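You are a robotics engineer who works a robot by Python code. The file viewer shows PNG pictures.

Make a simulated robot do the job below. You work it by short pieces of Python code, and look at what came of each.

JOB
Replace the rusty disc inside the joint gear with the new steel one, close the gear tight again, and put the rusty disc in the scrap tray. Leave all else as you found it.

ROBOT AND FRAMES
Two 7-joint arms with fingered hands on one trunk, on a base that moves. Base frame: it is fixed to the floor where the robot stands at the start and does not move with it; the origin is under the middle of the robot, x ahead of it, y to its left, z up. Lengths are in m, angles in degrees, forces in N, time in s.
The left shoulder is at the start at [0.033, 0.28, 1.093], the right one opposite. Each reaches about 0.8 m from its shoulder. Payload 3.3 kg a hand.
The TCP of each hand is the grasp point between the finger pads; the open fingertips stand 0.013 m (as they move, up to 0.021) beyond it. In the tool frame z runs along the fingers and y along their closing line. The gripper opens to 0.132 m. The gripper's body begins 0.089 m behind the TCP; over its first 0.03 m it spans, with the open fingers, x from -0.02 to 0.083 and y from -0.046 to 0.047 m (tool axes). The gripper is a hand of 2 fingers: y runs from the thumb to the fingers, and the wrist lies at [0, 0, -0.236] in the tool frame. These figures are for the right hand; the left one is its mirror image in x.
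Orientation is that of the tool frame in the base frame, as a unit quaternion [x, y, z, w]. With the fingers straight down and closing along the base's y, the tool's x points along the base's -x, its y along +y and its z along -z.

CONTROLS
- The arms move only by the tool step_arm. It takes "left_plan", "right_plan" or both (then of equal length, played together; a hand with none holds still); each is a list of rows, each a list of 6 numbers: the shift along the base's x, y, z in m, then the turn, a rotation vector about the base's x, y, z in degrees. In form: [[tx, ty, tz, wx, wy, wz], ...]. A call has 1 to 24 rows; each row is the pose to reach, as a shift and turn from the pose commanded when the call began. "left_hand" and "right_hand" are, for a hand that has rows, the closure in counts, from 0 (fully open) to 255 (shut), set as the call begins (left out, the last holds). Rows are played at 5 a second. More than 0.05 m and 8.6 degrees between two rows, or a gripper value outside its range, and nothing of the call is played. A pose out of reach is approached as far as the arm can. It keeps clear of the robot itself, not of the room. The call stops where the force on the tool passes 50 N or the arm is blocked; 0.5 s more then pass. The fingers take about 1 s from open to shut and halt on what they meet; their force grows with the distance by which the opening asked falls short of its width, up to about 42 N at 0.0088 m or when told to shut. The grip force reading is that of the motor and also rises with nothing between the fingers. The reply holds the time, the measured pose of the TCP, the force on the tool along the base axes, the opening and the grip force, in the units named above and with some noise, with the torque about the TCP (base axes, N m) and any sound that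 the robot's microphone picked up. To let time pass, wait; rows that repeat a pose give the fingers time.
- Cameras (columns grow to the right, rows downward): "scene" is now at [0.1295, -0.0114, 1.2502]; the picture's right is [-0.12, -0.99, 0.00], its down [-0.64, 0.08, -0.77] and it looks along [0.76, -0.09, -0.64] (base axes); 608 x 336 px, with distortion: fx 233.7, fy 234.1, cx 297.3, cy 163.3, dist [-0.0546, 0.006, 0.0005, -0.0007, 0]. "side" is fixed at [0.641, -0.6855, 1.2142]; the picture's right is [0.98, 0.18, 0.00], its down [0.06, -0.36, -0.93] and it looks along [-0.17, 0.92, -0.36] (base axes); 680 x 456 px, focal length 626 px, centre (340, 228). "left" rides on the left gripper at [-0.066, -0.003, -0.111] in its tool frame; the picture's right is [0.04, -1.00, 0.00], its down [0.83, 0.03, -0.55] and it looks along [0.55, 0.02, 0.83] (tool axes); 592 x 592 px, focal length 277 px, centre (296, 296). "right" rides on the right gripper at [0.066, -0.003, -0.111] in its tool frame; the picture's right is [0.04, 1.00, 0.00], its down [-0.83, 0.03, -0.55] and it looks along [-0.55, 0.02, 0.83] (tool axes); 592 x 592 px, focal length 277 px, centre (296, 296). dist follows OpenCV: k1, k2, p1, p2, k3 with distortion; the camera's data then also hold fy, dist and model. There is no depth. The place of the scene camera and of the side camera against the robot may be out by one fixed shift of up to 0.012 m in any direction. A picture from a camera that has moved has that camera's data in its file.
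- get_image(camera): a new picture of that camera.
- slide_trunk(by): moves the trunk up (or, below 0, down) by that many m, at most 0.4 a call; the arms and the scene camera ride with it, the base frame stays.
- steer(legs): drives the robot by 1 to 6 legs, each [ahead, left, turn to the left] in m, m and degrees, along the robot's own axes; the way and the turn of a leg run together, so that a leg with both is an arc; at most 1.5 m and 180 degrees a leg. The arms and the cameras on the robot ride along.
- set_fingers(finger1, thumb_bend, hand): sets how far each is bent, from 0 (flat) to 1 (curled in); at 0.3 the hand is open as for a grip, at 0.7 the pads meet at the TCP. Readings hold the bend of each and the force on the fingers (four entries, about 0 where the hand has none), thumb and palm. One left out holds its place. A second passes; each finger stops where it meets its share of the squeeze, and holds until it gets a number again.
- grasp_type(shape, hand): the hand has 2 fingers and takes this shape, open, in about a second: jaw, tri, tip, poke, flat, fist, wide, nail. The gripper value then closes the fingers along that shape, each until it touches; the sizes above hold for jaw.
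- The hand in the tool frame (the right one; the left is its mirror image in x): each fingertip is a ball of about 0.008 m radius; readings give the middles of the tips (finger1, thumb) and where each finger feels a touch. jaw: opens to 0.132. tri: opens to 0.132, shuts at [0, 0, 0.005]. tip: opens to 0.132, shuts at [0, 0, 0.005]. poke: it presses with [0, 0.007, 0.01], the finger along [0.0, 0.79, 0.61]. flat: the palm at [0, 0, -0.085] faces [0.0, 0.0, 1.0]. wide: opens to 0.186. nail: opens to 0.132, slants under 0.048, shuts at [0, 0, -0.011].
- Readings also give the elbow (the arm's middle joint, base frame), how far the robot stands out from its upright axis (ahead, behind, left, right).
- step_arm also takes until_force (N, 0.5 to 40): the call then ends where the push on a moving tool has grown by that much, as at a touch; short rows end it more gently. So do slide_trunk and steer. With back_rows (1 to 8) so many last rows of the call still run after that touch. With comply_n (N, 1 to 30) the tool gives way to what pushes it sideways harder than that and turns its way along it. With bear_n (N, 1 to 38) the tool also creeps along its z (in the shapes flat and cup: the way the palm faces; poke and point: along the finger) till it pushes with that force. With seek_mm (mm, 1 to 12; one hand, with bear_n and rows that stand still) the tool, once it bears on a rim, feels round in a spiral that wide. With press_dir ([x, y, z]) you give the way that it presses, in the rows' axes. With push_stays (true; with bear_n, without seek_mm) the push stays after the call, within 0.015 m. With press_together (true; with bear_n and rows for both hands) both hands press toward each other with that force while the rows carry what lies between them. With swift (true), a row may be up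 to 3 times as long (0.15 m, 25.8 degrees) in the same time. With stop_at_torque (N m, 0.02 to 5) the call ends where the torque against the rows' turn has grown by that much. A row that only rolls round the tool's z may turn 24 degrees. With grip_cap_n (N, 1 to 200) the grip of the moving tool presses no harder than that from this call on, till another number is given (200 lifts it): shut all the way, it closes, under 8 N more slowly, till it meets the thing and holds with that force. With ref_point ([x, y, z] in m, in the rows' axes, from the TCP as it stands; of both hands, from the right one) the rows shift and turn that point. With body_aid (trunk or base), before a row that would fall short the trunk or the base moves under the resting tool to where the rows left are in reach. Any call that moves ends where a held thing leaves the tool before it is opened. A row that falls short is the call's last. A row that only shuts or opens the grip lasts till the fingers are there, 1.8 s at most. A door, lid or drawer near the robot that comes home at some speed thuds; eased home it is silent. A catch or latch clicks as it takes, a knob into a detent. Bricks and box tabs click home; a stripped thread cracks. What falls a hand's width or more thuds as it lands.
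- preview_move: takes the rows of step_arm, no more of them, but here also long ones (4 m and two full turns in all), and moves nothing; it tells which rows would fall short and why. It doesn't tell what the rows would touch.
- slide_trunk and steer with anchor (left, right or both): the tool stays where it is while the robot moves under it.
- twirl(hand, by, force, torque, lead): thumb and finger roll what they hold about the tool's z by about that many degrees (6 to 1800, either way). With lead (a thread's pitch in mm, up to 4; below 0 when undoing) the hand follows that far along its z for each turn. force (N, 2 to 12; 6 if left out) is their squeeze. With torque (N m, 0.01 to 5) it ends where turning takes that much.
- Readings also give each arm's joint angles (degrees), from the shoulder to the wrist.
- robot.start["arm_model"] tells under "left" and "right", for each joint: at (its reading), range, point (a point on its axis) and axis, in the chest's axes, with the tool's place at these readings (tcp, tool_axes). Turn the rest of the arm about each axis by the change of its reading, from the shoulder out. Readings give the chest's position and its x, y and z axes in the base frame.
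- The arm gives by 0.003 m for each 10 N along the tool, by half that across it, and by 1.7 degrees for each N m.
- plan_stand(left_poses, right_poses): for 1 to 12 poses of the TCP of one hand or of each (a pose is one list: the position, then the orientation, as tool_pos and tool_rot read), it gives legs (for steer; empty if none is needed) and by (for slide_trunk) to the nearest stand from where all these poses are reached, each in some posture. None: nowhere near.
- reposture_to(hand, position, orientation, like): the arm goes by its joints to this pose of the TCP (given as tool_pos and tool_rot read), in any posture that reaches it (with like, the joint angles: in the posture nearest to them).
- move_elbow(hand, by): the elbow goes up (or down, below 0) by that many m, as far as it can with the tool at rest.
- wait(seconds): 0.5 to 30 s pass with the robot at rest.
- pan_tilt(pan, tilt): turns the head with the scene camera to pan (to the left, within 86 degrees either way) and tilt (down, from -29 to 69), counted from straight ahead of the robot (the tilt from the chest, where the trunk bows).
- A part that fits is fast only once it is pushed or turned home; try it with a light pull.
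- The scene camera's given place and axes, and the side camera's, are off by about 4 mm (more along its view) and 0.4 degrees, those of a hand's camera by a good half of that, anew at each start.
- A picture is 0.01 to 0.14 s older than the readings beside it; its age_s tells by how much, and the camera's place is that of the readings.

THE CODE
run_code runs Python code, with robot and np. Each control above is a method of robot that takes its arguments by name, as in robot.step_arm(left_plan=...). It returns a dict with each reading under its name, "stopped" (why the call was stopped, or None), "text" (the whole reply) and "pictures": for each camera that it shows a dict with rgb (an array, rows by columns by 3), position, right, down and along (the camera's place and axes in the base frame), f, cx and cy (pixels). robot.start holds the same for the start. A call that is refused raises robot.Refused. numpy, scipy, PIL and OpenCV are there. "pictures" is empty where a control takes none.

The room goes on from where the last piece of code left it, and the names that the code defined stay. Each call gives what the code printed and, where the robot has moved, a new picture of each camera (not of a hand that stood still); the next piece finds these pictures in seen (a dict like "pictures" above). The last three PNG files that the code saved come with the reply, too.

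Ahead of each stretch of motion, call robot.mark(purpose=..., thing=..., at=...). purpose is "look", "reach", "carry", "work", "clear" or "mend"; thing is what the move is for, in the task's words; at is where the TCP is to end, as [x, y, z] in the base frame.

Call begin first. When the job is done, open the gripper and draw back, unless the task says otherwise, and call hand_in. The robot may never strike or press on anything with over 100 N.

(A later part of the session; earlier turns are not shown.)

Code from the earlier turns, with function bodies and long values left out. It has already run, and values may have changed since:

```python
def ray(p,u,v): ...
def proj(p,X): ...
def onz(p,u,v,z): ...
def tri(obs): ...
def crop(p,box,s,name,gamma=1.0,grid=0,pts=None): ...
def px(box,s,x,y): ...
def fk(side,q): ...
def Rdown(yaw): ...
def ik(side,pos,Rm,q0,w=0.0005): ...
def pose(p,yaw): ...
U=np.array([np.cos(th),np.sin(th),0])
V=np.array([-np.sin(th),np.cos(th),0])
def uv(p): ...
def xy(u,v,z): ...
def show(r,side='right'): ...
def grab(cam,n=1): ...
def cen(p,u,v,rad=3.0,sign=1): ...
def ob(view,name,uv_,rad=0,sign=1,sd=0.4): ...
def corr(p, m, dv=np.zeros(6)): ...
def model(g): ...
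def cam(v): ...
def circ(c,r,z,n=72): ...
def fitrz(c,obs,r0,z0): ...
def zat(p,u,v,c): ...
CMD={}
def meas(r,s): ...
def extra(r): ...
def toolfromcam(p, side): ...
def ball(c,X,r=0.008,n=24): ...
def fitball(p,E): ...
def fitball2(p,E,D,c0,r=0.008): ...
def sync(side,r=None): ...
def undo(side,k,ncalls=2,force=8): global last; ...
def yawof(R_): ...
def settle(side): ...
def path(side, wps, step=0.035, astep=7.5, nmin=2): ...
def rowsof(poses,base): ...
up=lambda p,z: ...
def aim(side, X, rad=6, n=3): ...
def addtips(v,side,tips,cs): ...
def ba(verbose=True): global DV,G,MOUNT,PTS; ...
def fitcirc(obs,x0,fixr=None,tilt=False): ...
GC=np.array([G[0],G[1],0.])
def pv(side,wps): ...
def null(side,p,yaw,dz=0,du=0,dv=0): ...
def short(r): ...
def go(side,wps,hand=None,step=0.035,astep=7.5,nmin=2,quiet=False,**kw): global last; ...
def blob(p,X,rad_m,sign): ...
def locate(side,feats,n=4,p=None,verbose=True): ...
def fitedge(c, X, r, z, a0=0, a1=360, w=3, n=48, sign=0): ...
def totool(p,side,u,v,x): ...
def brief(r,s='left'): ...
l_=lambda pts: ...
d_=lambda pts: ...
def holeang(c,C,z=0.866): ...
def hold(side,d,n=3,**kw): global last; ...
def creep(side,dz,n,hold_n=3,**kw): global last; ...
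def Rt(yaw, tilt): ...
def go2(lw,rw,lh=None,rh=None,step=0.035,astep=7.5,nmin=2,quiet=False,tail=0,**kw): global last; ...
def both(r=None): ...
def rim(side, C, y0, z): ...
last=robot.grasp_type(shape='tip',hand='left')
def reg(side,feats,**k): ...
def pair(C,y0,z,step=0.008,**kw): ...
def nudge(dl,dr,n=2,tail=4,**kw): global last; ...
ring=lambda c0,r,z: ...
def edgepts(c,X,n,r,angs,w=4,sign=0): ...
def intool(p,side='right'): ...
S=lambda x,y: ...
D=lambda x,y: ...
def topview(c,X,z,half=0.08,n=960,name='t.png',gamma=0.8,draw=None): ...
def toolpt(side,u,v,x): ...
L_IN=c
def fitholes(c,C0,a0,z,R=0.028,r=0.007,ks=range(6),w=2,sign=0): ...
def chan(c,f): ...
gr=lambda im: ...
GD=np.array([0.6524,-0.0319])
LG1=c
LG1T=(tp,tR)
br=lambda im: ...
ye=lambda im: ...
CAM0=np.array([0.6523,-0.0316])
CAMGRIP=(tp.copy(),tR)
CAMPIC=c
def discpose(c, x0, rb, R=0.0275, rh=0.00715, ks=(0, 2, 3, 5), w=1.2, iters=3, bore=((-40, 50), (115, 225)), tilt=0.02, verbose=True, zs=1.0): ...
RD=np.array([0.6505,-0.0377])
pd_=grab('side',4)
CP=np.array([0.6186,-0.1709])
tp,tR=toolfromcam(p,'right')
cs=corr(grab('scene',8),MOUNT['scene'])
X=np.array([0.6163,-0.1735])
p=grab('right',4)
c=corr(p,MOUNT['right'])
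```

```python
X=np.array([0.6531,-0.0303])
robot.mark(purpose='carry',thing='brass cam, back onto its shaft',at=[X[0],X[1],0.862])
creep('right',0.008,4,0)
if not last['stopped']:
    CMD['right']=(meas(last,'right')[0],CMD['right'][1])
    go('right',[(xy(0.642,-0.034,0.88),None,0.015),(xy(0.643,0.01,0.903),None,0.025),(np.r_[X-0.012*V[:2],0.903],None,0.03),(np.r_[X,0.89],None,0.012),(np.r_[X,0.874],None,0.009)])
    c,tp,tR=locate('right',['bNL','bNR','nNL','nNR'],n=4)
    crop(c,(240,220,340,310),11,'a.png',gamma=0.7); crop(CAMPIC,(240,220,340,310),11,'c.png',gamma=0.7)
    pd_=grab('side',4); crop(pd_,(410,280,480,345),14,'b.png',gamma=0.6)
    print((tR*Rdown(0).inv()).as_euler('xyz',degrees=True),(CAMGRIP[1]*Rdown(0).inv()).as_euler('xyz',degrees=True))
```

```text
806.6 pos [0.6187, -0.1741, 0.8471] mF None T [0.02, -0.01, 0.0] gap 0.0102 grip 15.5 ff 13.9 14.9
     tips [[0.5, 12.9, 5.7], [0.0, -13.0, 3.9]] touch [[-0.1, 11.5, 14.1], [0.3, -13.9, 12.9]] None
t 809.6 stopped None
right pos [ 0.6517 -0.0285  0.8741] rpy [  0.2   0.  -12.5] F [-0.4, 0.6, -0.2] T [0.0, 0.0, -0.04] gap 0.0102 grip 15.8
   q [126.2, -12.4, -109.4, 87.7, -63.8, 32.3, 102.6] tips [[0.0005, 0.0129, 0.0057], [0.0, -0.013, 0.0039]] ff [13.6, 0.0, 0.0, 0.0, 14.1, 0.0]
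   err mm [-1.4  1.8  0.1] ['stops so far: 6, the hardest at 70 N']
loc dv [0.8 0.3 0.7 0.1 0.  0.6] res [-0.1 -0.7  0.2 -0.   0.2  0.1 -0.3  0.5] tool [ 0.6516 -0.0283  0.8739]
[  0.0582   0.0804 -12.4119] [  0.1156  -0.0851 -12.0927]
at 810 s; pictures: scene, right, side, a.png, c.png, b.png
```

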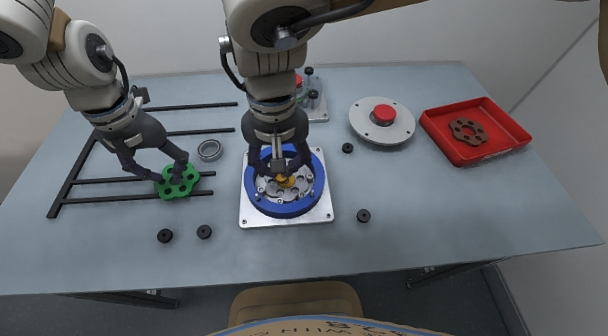

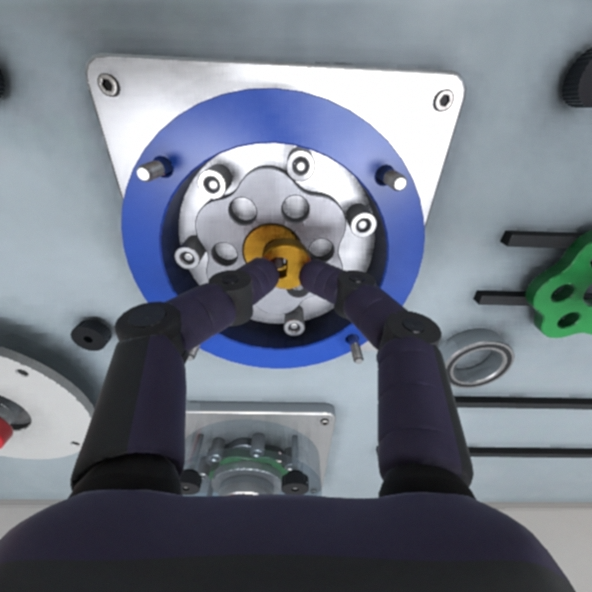

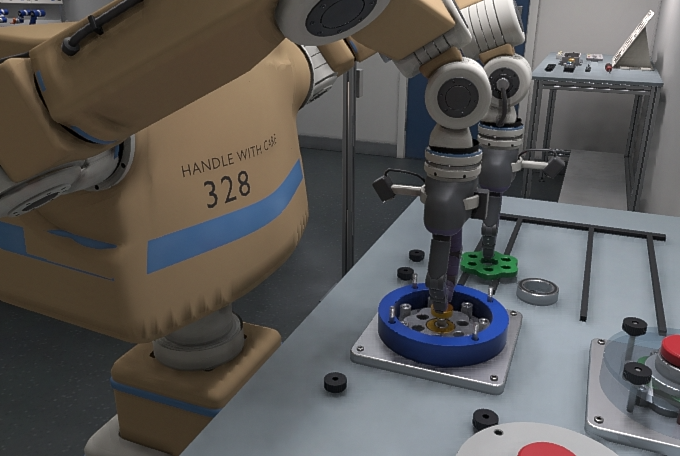

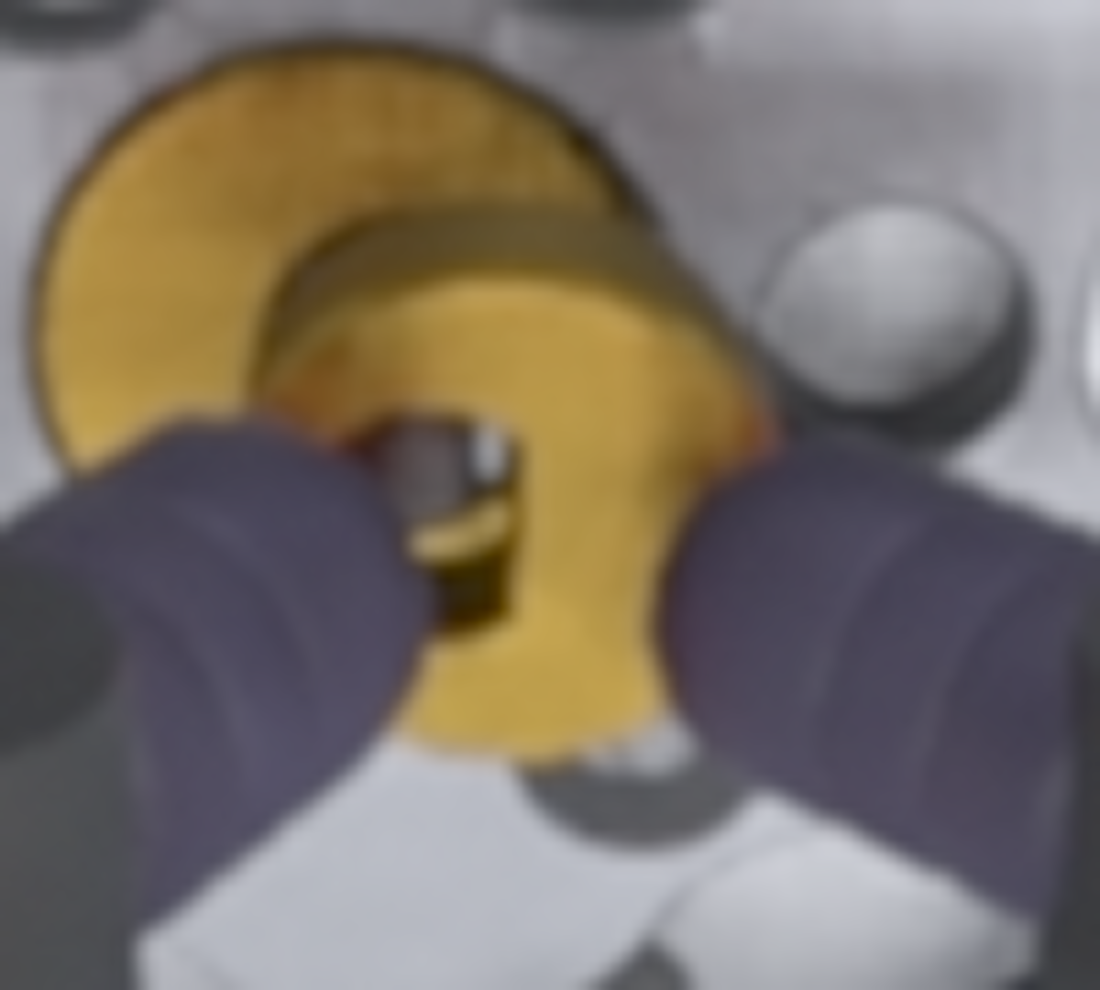

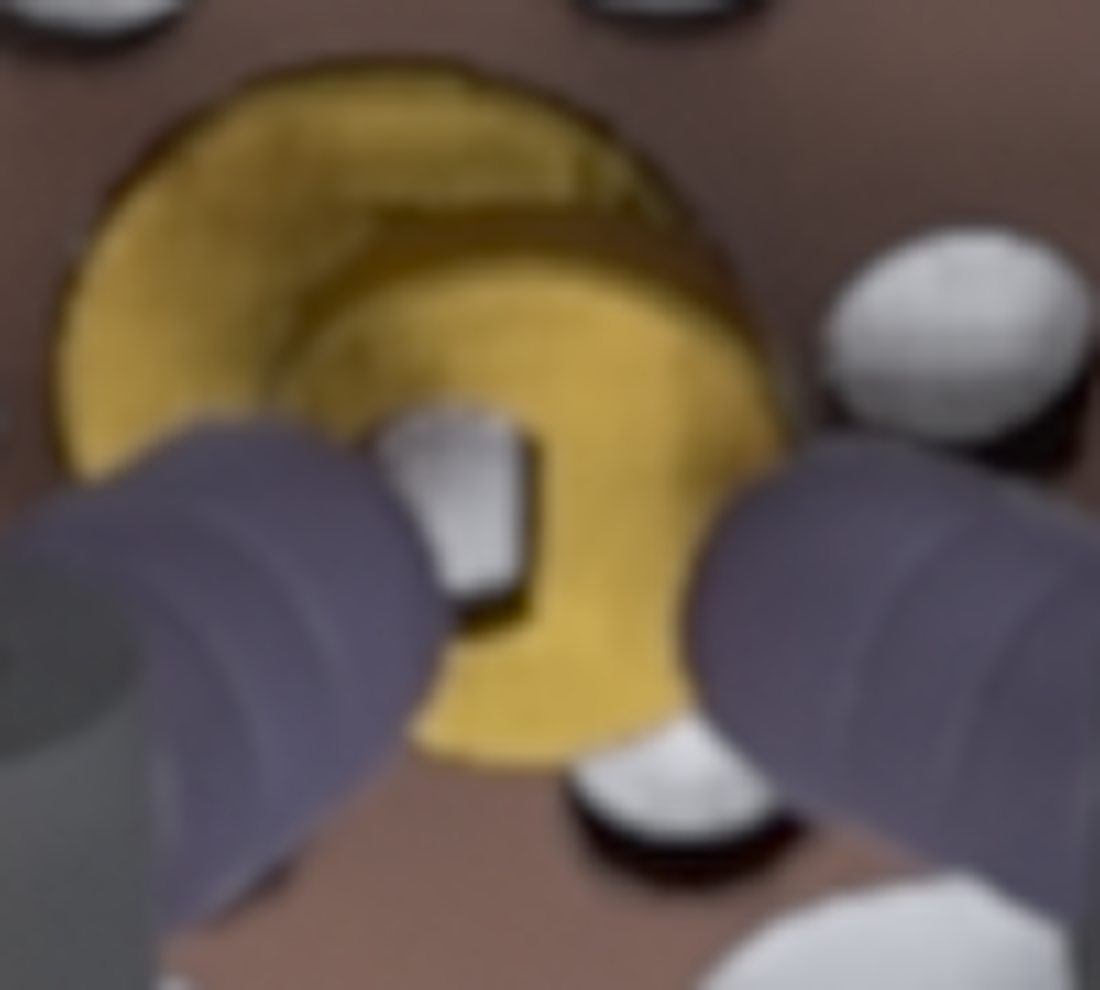

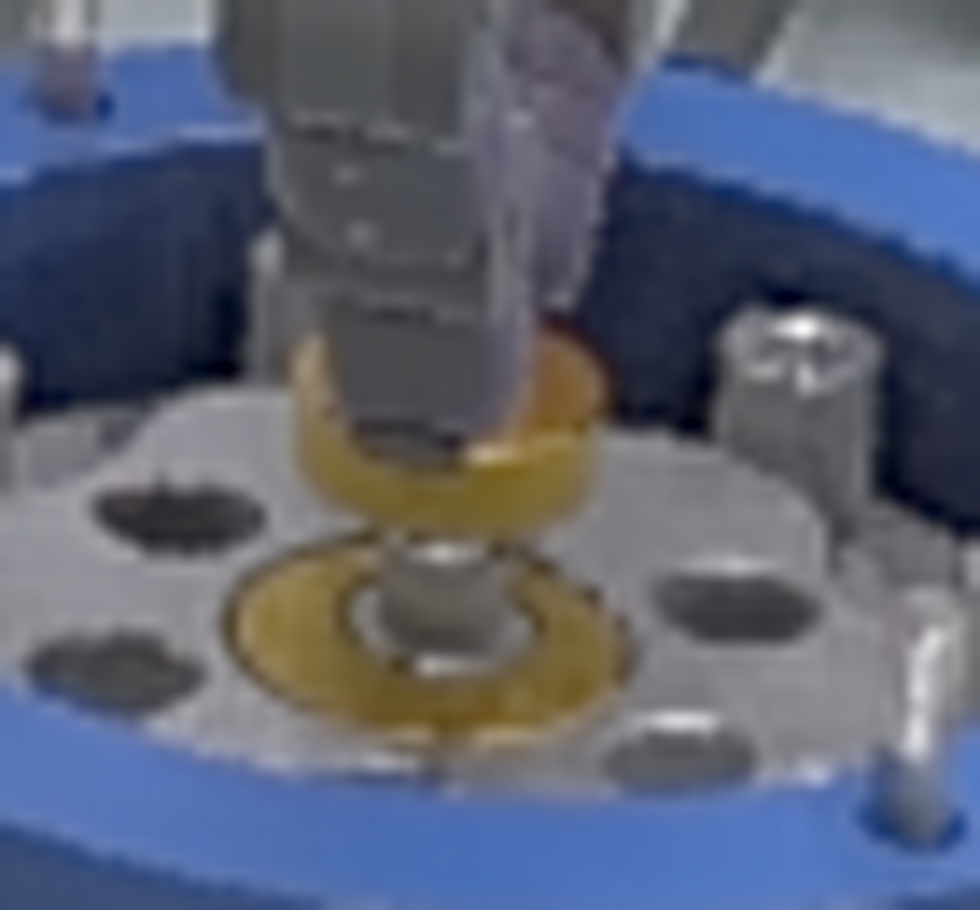

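```python
CMD['right']=(tp.copy(),CMD['right'][1]); X=np.array([0.6534,-0.0305])
go('right',[(np.r_[X,0.8722],None)],step=0.002)
c=reg('right',['bNL','bNR','nNL','nNR'],n=3); print('left to go',(X-CMD['right'][0][:2])*1000)
go('right',[(np.r_[X,CMD['right'][0][2]-0.0005],None),(np.r_[X,0.8595],None)],step=0.0015,until_force=2.2)
c,tp,tR=locate('right',['bNL','bNR','nNL','nNR'],n=3)
crop(c,(240,220,340,310),11,'a.png',gamma=0.7)
pd_=grab('side',4); crop(pd_,(410,280,480,345),14,'b.png',gamma=0.6)
```

```text
t 810.6 stopped None
right pos [ 0.6547 -0.0297  0.8711] rpy [  0.2   0.1 -12.5] F [0.3, 0.6, -0.7] T [-0.01, 0.0, -0.01] gap 0.0102 grip 16.5
   q [125.9, -12.1, -109.8, 87.8, -63.7, 32.1, 102.2] tips [[0.0005, 0.0129, 0.0057], [0.0, -0.013, 0.0039]] ff [13.6, 0.0, 0.1, 0.0, 14.0, 0.1]
   err mm [ 1.3  0.8 -1.1] ['stops so far: 6, the hardest at 70 N']
loc dv [ 0.7 -1.1 -0.1  0.   0.  -0.3] res [-0.3 -0.2  0.5 -0.4  0.1  0.4 -0.2  0.1] tool [ 0.6533 -0.0309  0.8718]
left to go [0.0992 0.3991]
t 811.9 stopped stopped in row 4 (right hand): the force on the tool changed by as much as was asked; the commanded pose now lies on the row's line, as far along as the tool got
right pos [ 0.6544 -0.0311  0.8699] rpy [  0.2   0.1 -12.5] F [-0.6, -0.3, 0.5] T [-0.03, -0.01, 0.0] gap 0.0102 grip 16.6
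   q [125.6, -12.2, -109.9, 87.5, -63.7, 32.0, 102.1] tips [[0.0005, 0.0129, 0.0057], [0.0, -0.013, 0.0039]] ff [13.9, 0.1, 0.0, 0.0, 13.9, 0.0]
   err mm [ 1.  -0.6 10.4] ['stops so far: 6, the hardest at 70 N', "stopped in row 4 (right hand): the force on the tool changed by as much as was asked; the commanded pose now lies on the row's line, as far along as the tool got"]
loc dv [ 1.6  0.1  0.2  0.1  0.  -0. ] res [-0.3 -0.3  0.3 -0.3  0.2  0.3 -0.2  0.3] tool [ 0.6539 -0.0305  0.8705]
at 812 s; pictures: scene, right, side, a.png, b.png
```

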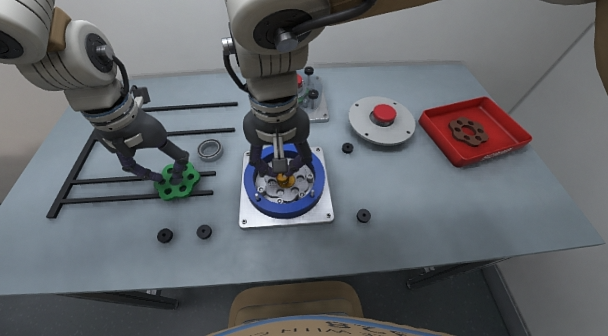

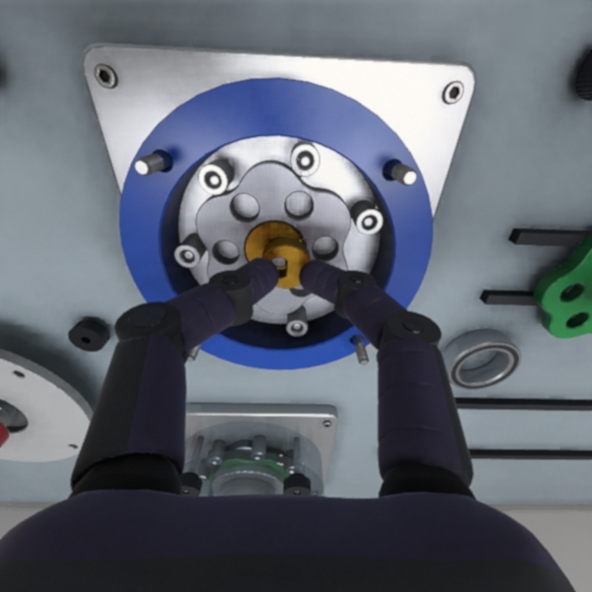

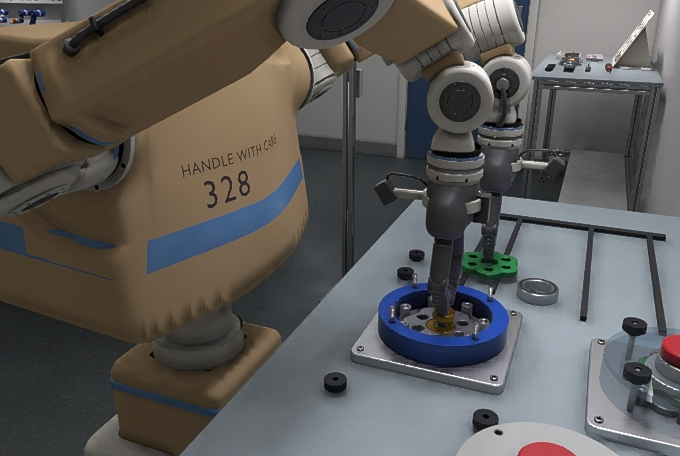

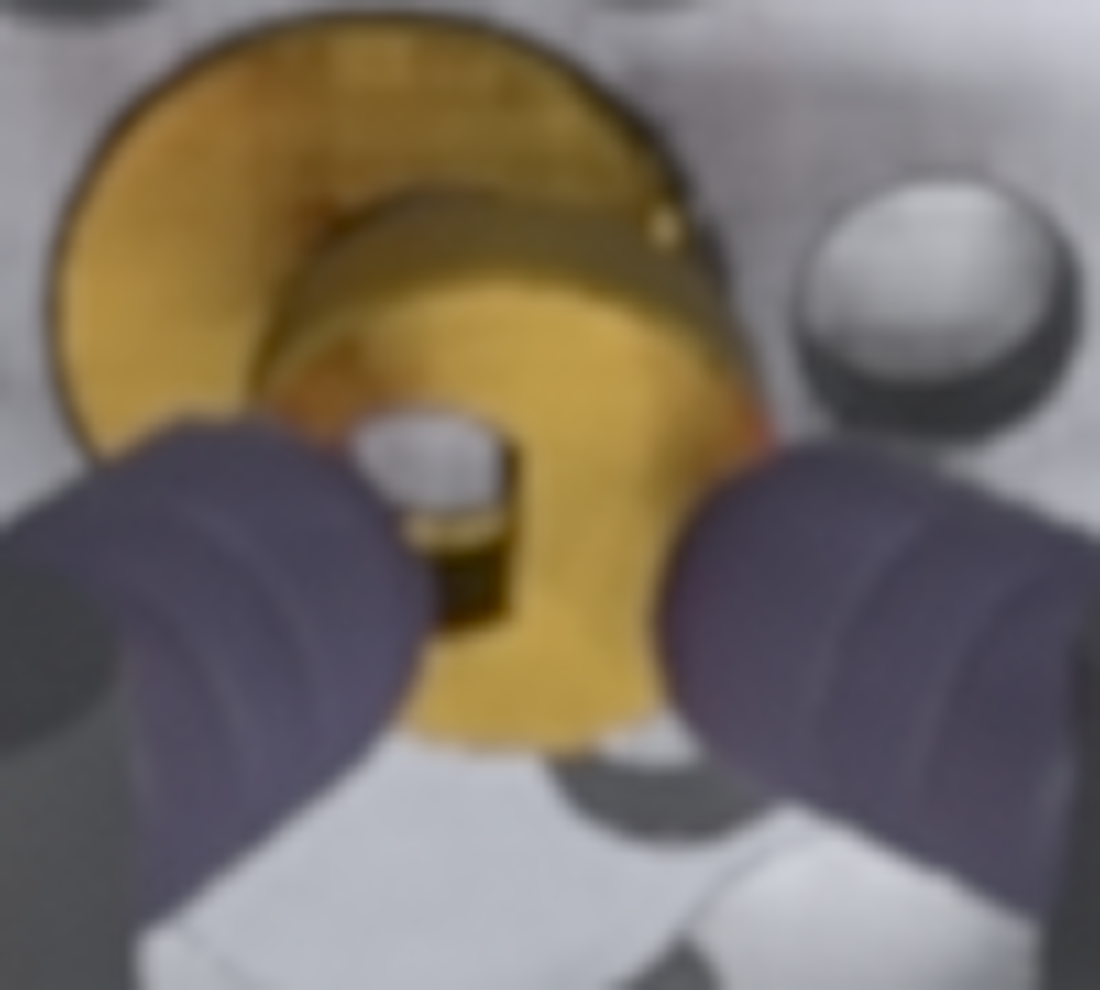

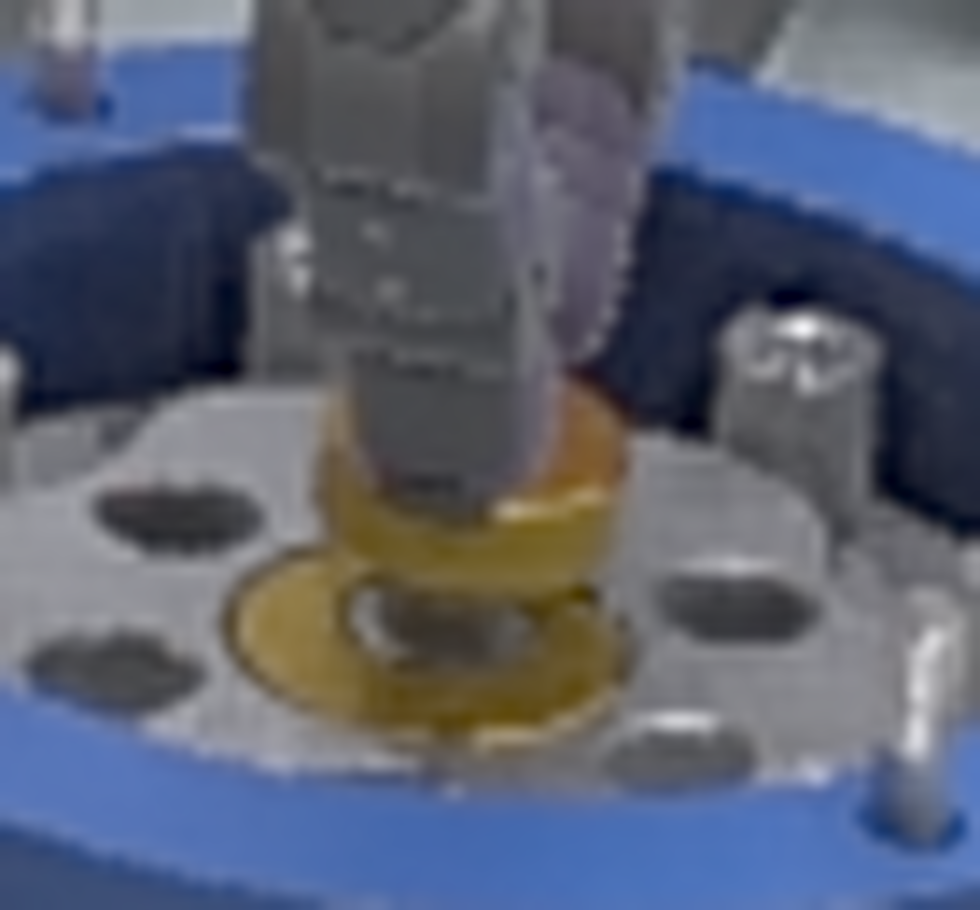

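```python
CMD['right']=(tp.copy(),CMD['right'][1])
X=tp[:2]-0.0011*U[:2]
go('right',[(np.r_[X,tp[2]+0.0001],None,0.0006),(np.r_[X,0.8600],None)],step=0.0013,until_force=2.5)
c,tp,tR=locate('right',['bNL','bNR','nNL','nNR'],n=3)
crop(c,(240,220,340,310),11,'a.png',gamma=0.7)
pd_=grab('side',4); crop(pd_,(410,280,480,345),14,'b.png',gamma=0.6)
```

```text
t 813.9 stopped stopped in row 7 (right hand): the force on the tool changed by as much as was asked; the commanded pose now lies on the row's line, as far along as the tool got
right pos [ 0.6536 -0.0311  0.867 ] rpy [  0.3   0.  -12.5] F [1.3, 2.5, 0.3] T [0.04, 0.03, 0.03] gap 0.0102 grip 16.1
   q [125.2, -12.0, -109.9, 88.1, -63.5, 31.3, 102.4] tips [[0.0, 0.013, 0.005], [-0.0008, -0.0116, 0.0042]] ff [14.8, 0.0, 0.0, 0.0, 12.5, 0.1]
   err mm [ 0.8 -0.8  7. ] ['stops so far: 6, the hardest at 70 N', "stopped in row 7 (right hand): the force on the tool changed by as much as was asked; the commanded pose now lies on the row's line, as far along as the tool got"]
loc dv [ 0.2 -0.4  0.2  0.1 -0.  -0.2] res [-0.1 -0.2  0.7 -0.2  0.1  0.3 -0.5  0.1] tool [ 0.6531 -0.0305  0.8675]
at 814 s; pictures: scene, side, a.png, b.png
```

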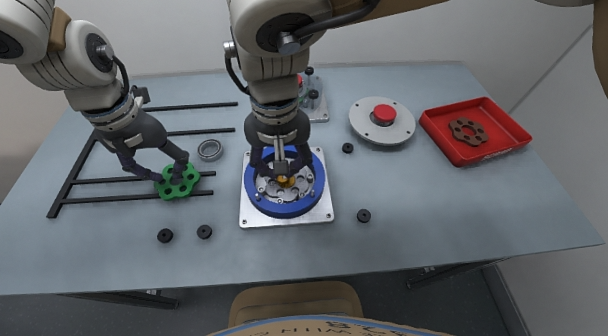

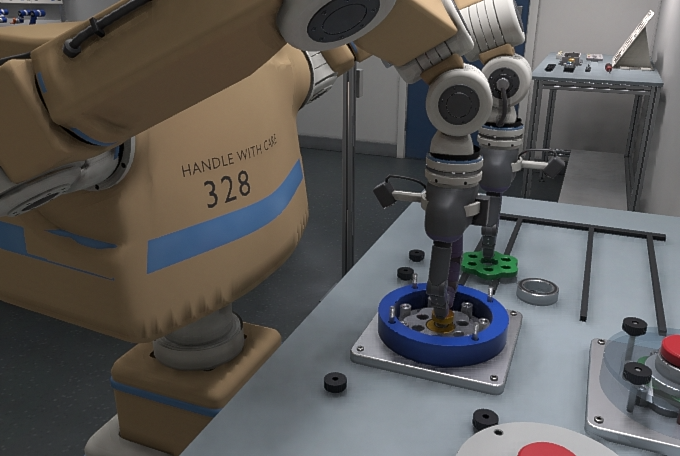

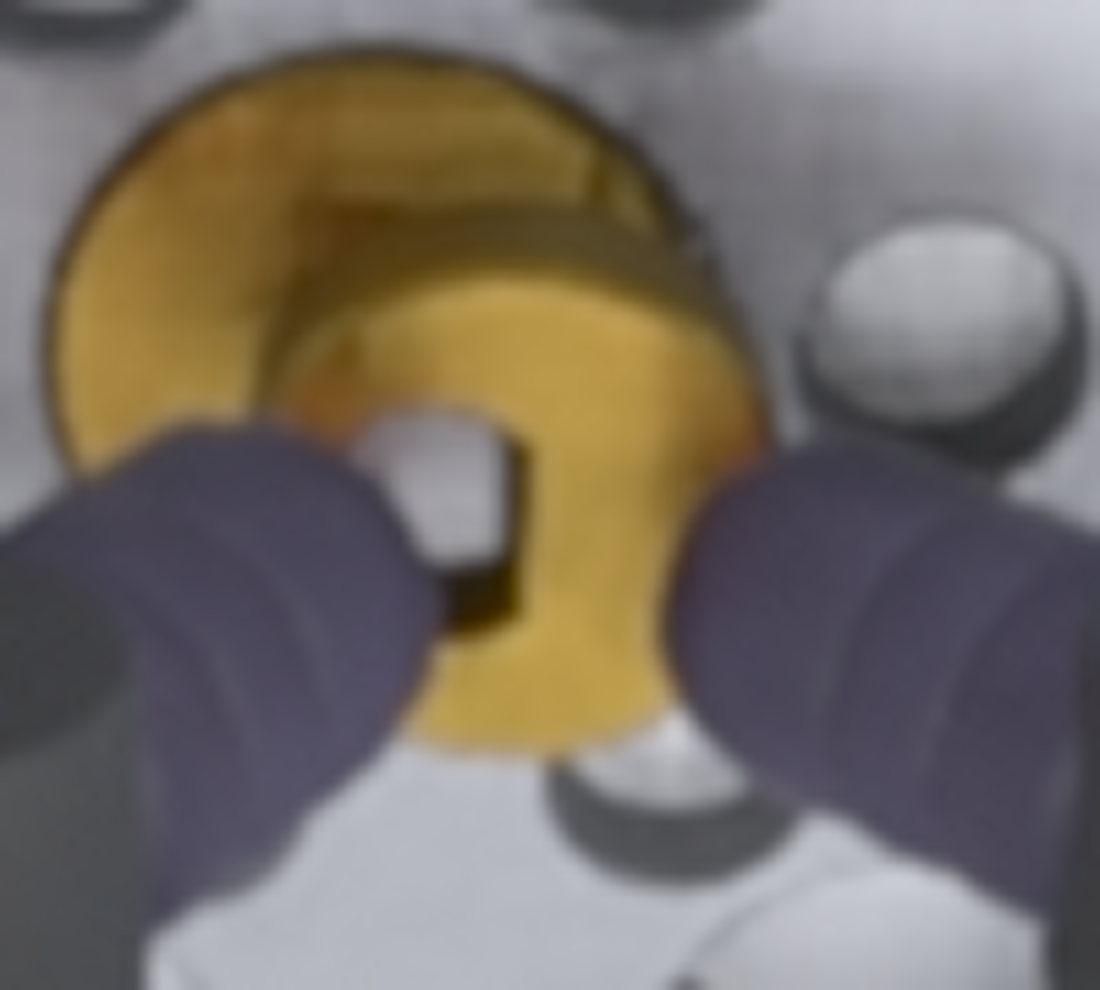

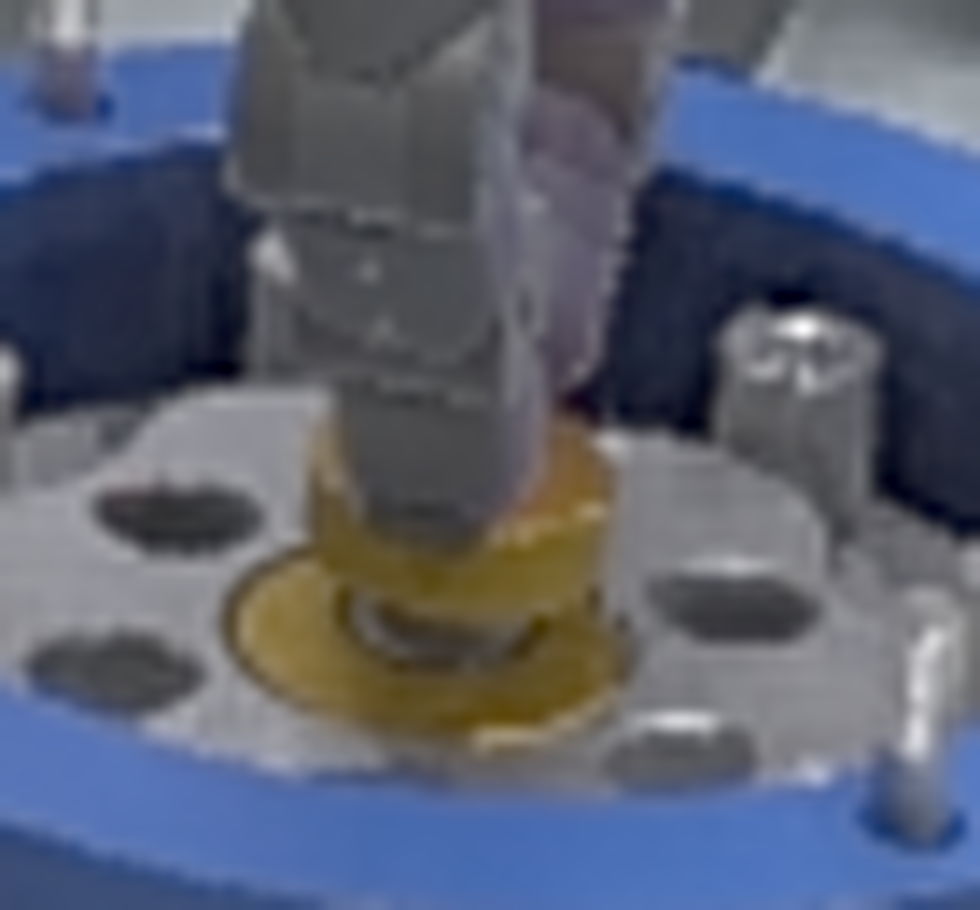

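```python
CMD['right']=(tp.copy(),CMD['right'][1])
X=tp[:2]+[0.0,0.0005]
go('right',[(np.r_[X,tp[2]-0.0005],None),(np.r_[X,0.8600],None)],step=0.0015,until_force=5)
c,tp,tR=locate('right',['bNL','bNR','nNL','nNR'],n=3)
crop(c,(240,220,340,310),11,'a.png',gamma=0.7)
pd_=grab('side',4); crop(pd_,(410,280,480,345),14,'b.png',gamma=0.6)
```

```text
t 815.8 stopped stopped in row 7 (right hand): the force on the tool changed by as much as was asked; the commanded pose now lies on the row's line, as far along as the tool got
right pos [ 0.6531 -0.0307  0.8623] rpy [  0.2   0.1 -12.5] F [-1.1, -0.1, 0.6] T [0.04, 0.01, 0.04] gap 0.0103 grip 15.8
   q [124.5, -12.4, -110.1, 87.8, -63.4, 30.7, 102.5] tips [[-0.0004, 0.0124, 0.0048], [0.0002, -0.0133, 0.0041]] ff [14.0, 0.0, 0.0, 0.0, 14.3, 0.1]
   err mm [ 0.  -0.7  2.3] ['stops so far: 6, the hardest at 70 N', "stopped in row 7 (right hand): the force on the tool changed by as much as was asked; the commanded pose now lies on the row's line, as far along as the tool got"]
loc dv [ 0.8 -1.6  0.5 -0.  -0.1  0. ] res [-0.3 -0.3  0.5 -0.1  0.3  0.2 -0.5  0.2] tool [ 0.6531 -0.0301  0.8626]
at 816 s; pictures: scene, right, side, a.png, b.png
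```

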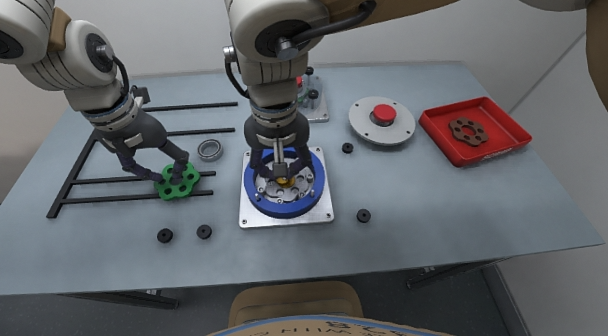

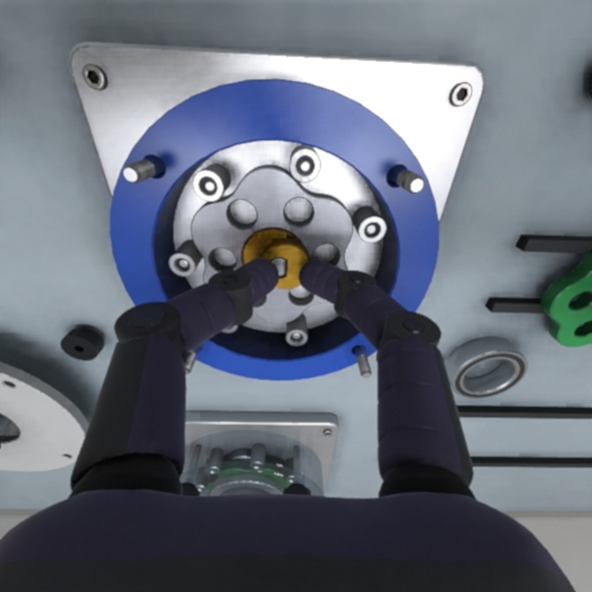

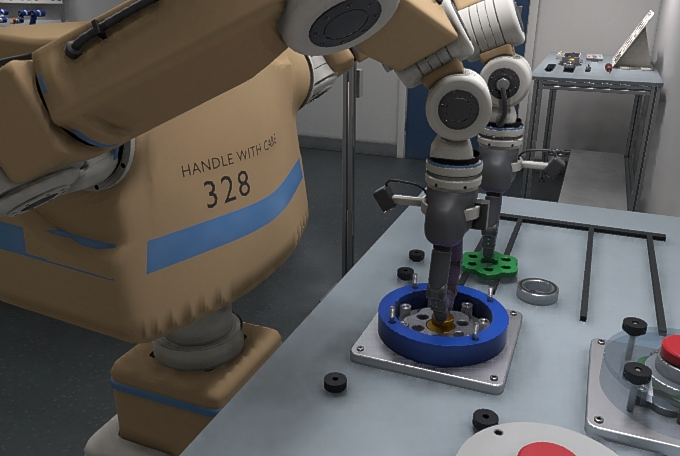

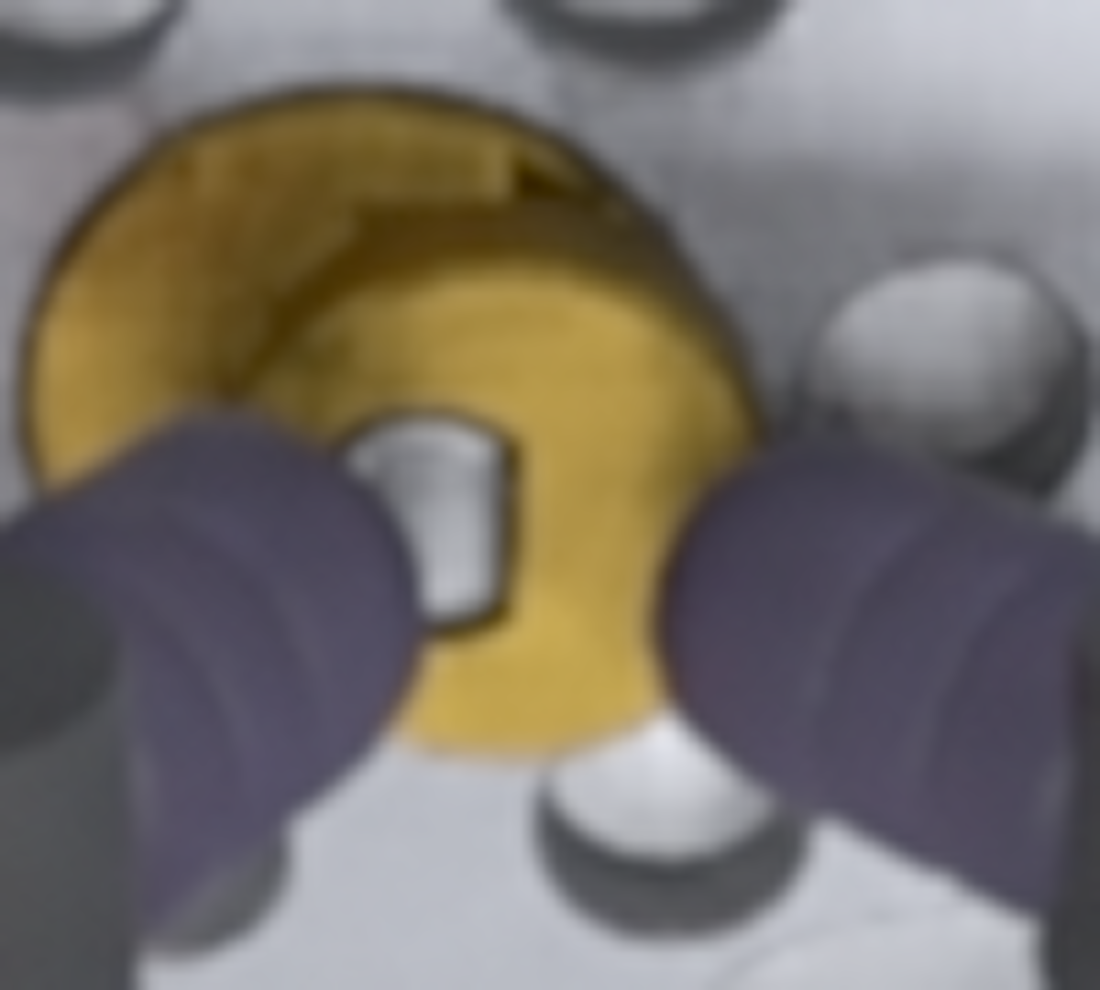

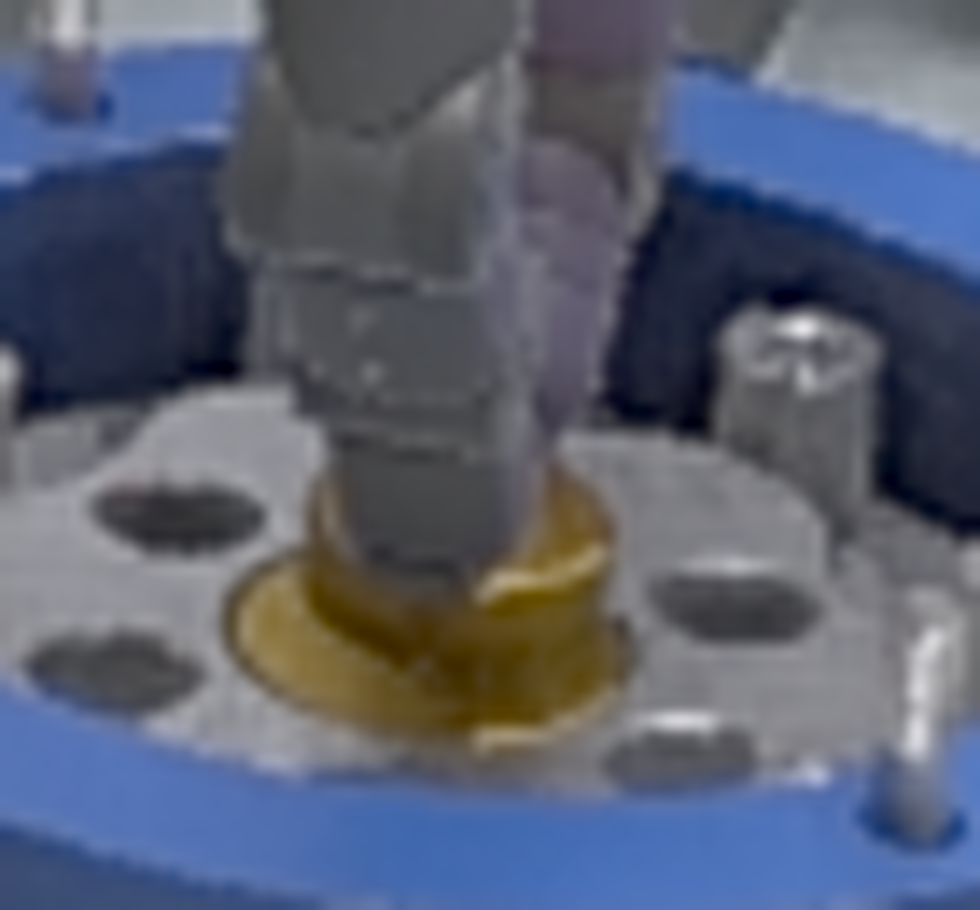

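```python
RTP=tp.copy()
p=grab('left',8); c=corr(p,MOUNT['left']); tpl,tRl=toolfromcam(p,'left'); print(tpl,last['left_tool_pos'],(tRl*Rdown(0).inv()).as_euler('xyz',degrees=True))
X0=onz(c,316,256,0.835); print(X0)
hp=[onz(c,u,v,0.835) for u,v in ((285,214),(343,208),(370,253),(295,296))]
print([round(np.degrees(np.arctan2(*(h-X0)[1::-1])),1) for h in hp])
a0=np.degrees(np.arctan2(*(hp[0]-X0)[1::-1]))
xg=discpose(c,[X0[0],X0[1],0.835,a0],0.0134,ks=(0,2,4,5),bore=((-100,60),),rh=0.0071)
topview(c,xg[:2],xg[2],half=0.055,name='a.png',draw=[xg[:2]+0.0275*np.array([np.cos(np.radians(xg[3]+60*k)),np.sin(np.radians(xg[3]+60*k))]) for k in range(6)]);
xr=discpose(LG1,[LG1T[0][0],LG1T[0][1],LG1T[0][2]-0.012,22.4],0.0134,rh=0.0071); print((xr[:3]-LG1T[0])*1000,(LG1T[1]*Rdown(0).inv()).as_euler('xyz',degrees=True))
xr0=discpose(L_IN,[*GD,0.8497,22.4],0.0134,rh=0.0071,ks=range(6),bore=((0,360),))
```

```text
[0.716  0.1766 0.8607] [0.7145, 0.1765, 0.8595] [ 0.2146 -0.0801 -7.5792]
[0.7168 0.1672 0.835 ]
[np.float64(25.7), np.float64(-35.1), np.float64(-96.2), np.float64(146.5)]
disc [717.4  167.28 838.47] ang 25.4 tilt [ 0.54 -0.32] dr [-0.07 -0.04] n 152 mad 0.143
disc [651.53 -30.67 862.41] ang 22.14 tilt [-0.74 -0.32] dr [-0.16 -0.21] n 160 mad 0.106
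[ -0.3345  -0.2442 -12.9641] [-0.0396 -0.078  -7.5704]
disc [652.37 -31.78 849.68] ang 22.48 tilt [ 0.64 -0.48] dr [-0.03 -0.63] n 252 mad 0.198
at 816 s; pictures: a.png
```

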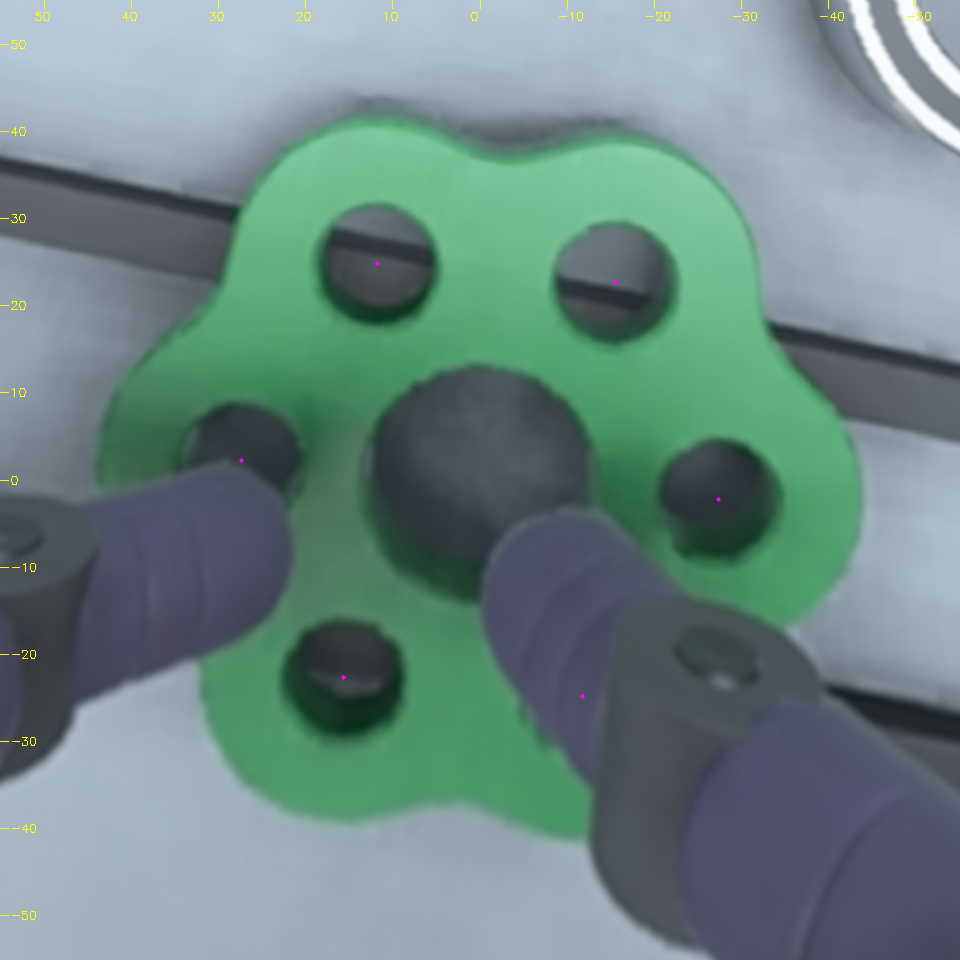

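```python
robot.mark(purpose='clear',thing='brass cam',at=xy(0.77,-0.12,0.93).tolist())
CMD['right']=(RTP.copy(),CMD['right'][1]); CMD['left']=(tpl.copy(),tRl)
hold('right',[0,0,0],1,right_hand=185)
XG=xg[:2].copy(); GYAW=xg[3]+60-90
robot.mark(purpose='mend',thing='green disc, gripped anew on the rails',at=[XG[0],XG[1],0.848])
go2([(np.r_[XG,0.8585],GYAW)],[(np.r_[RTP[:2],0.90],None),(xy(0.665,0.03,0.925),None),(xy(0.765,-0.11,0.93),None)],lh=181)
p=grab('left',6); c=corr(p,MOUNT['left']); tpl,tRl=toolfromcam(p,'left')
xg=discpose(c,[XG[0],XG[1],0.838,25.4],0.0134,rh=0.0071); print((xg[:3]-tpl)*1000,(tRl*Rdown(0).inv()).as_euler('xyz',degrees=True),last['left_fingertips'])
cs=corr(grab('scene',8),MOUNT['scene']); cd=corr(grab('side',8),MOUNT['side'],DV['D0'])
print(fitedge(chan(cs,ye),CAM0,0.0129,0.8497,a0=-30,a1=120,w=3,sign=-1))
topview(cs,GC,0.8497,half=0.065,name='a.png');
```

```text
816.8 pos [0.6532, -0.0308, 0.862] rpy [  0.2   0.1 -12.5] mF [-0.17, 0.12, 0.04] T [0.01, -0.05, 0.01] gap 0.0368 grip 0.0 ff 0.0 0.0
     tips [[-0.2, 25.5, 5.0], [0.1, -27.7, 4.0]] touch [] None
819.6 left uv [0.6639 0.3152 0.858 ] Fuv [-0.3  0.1  0.9] T [0.01, 0.01, 0.0] gap 0.0385 ff 0.0 0.0 touch [] None
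819.6 right uv [ 0.7662 -0.1112  0.928 ] Fuv [-0.3 -0.9  0.7] T [0.0, -0.02, 0.0] gap 0.0369 ff 0.1 0.1 touch [] None
disc [716.92 166.14 837.2 ] ang 25.2 tilt [ 0.45 -0.63] dr [-0.18 -0.1 ] n 160 mad 0.158
[  0.6744   0.7221 -19.9738] [-0.0827  0.0679 -4.8503] [[0.0003, 0.027, 0.0048], [0.0006, -0.0279, 0.0039]]
(array([ 0.6522, -0.0316,  0.0125]), np.float64(0.1192809200744804))
at 820 s; pictures: scene, right, left, side, a.png
```

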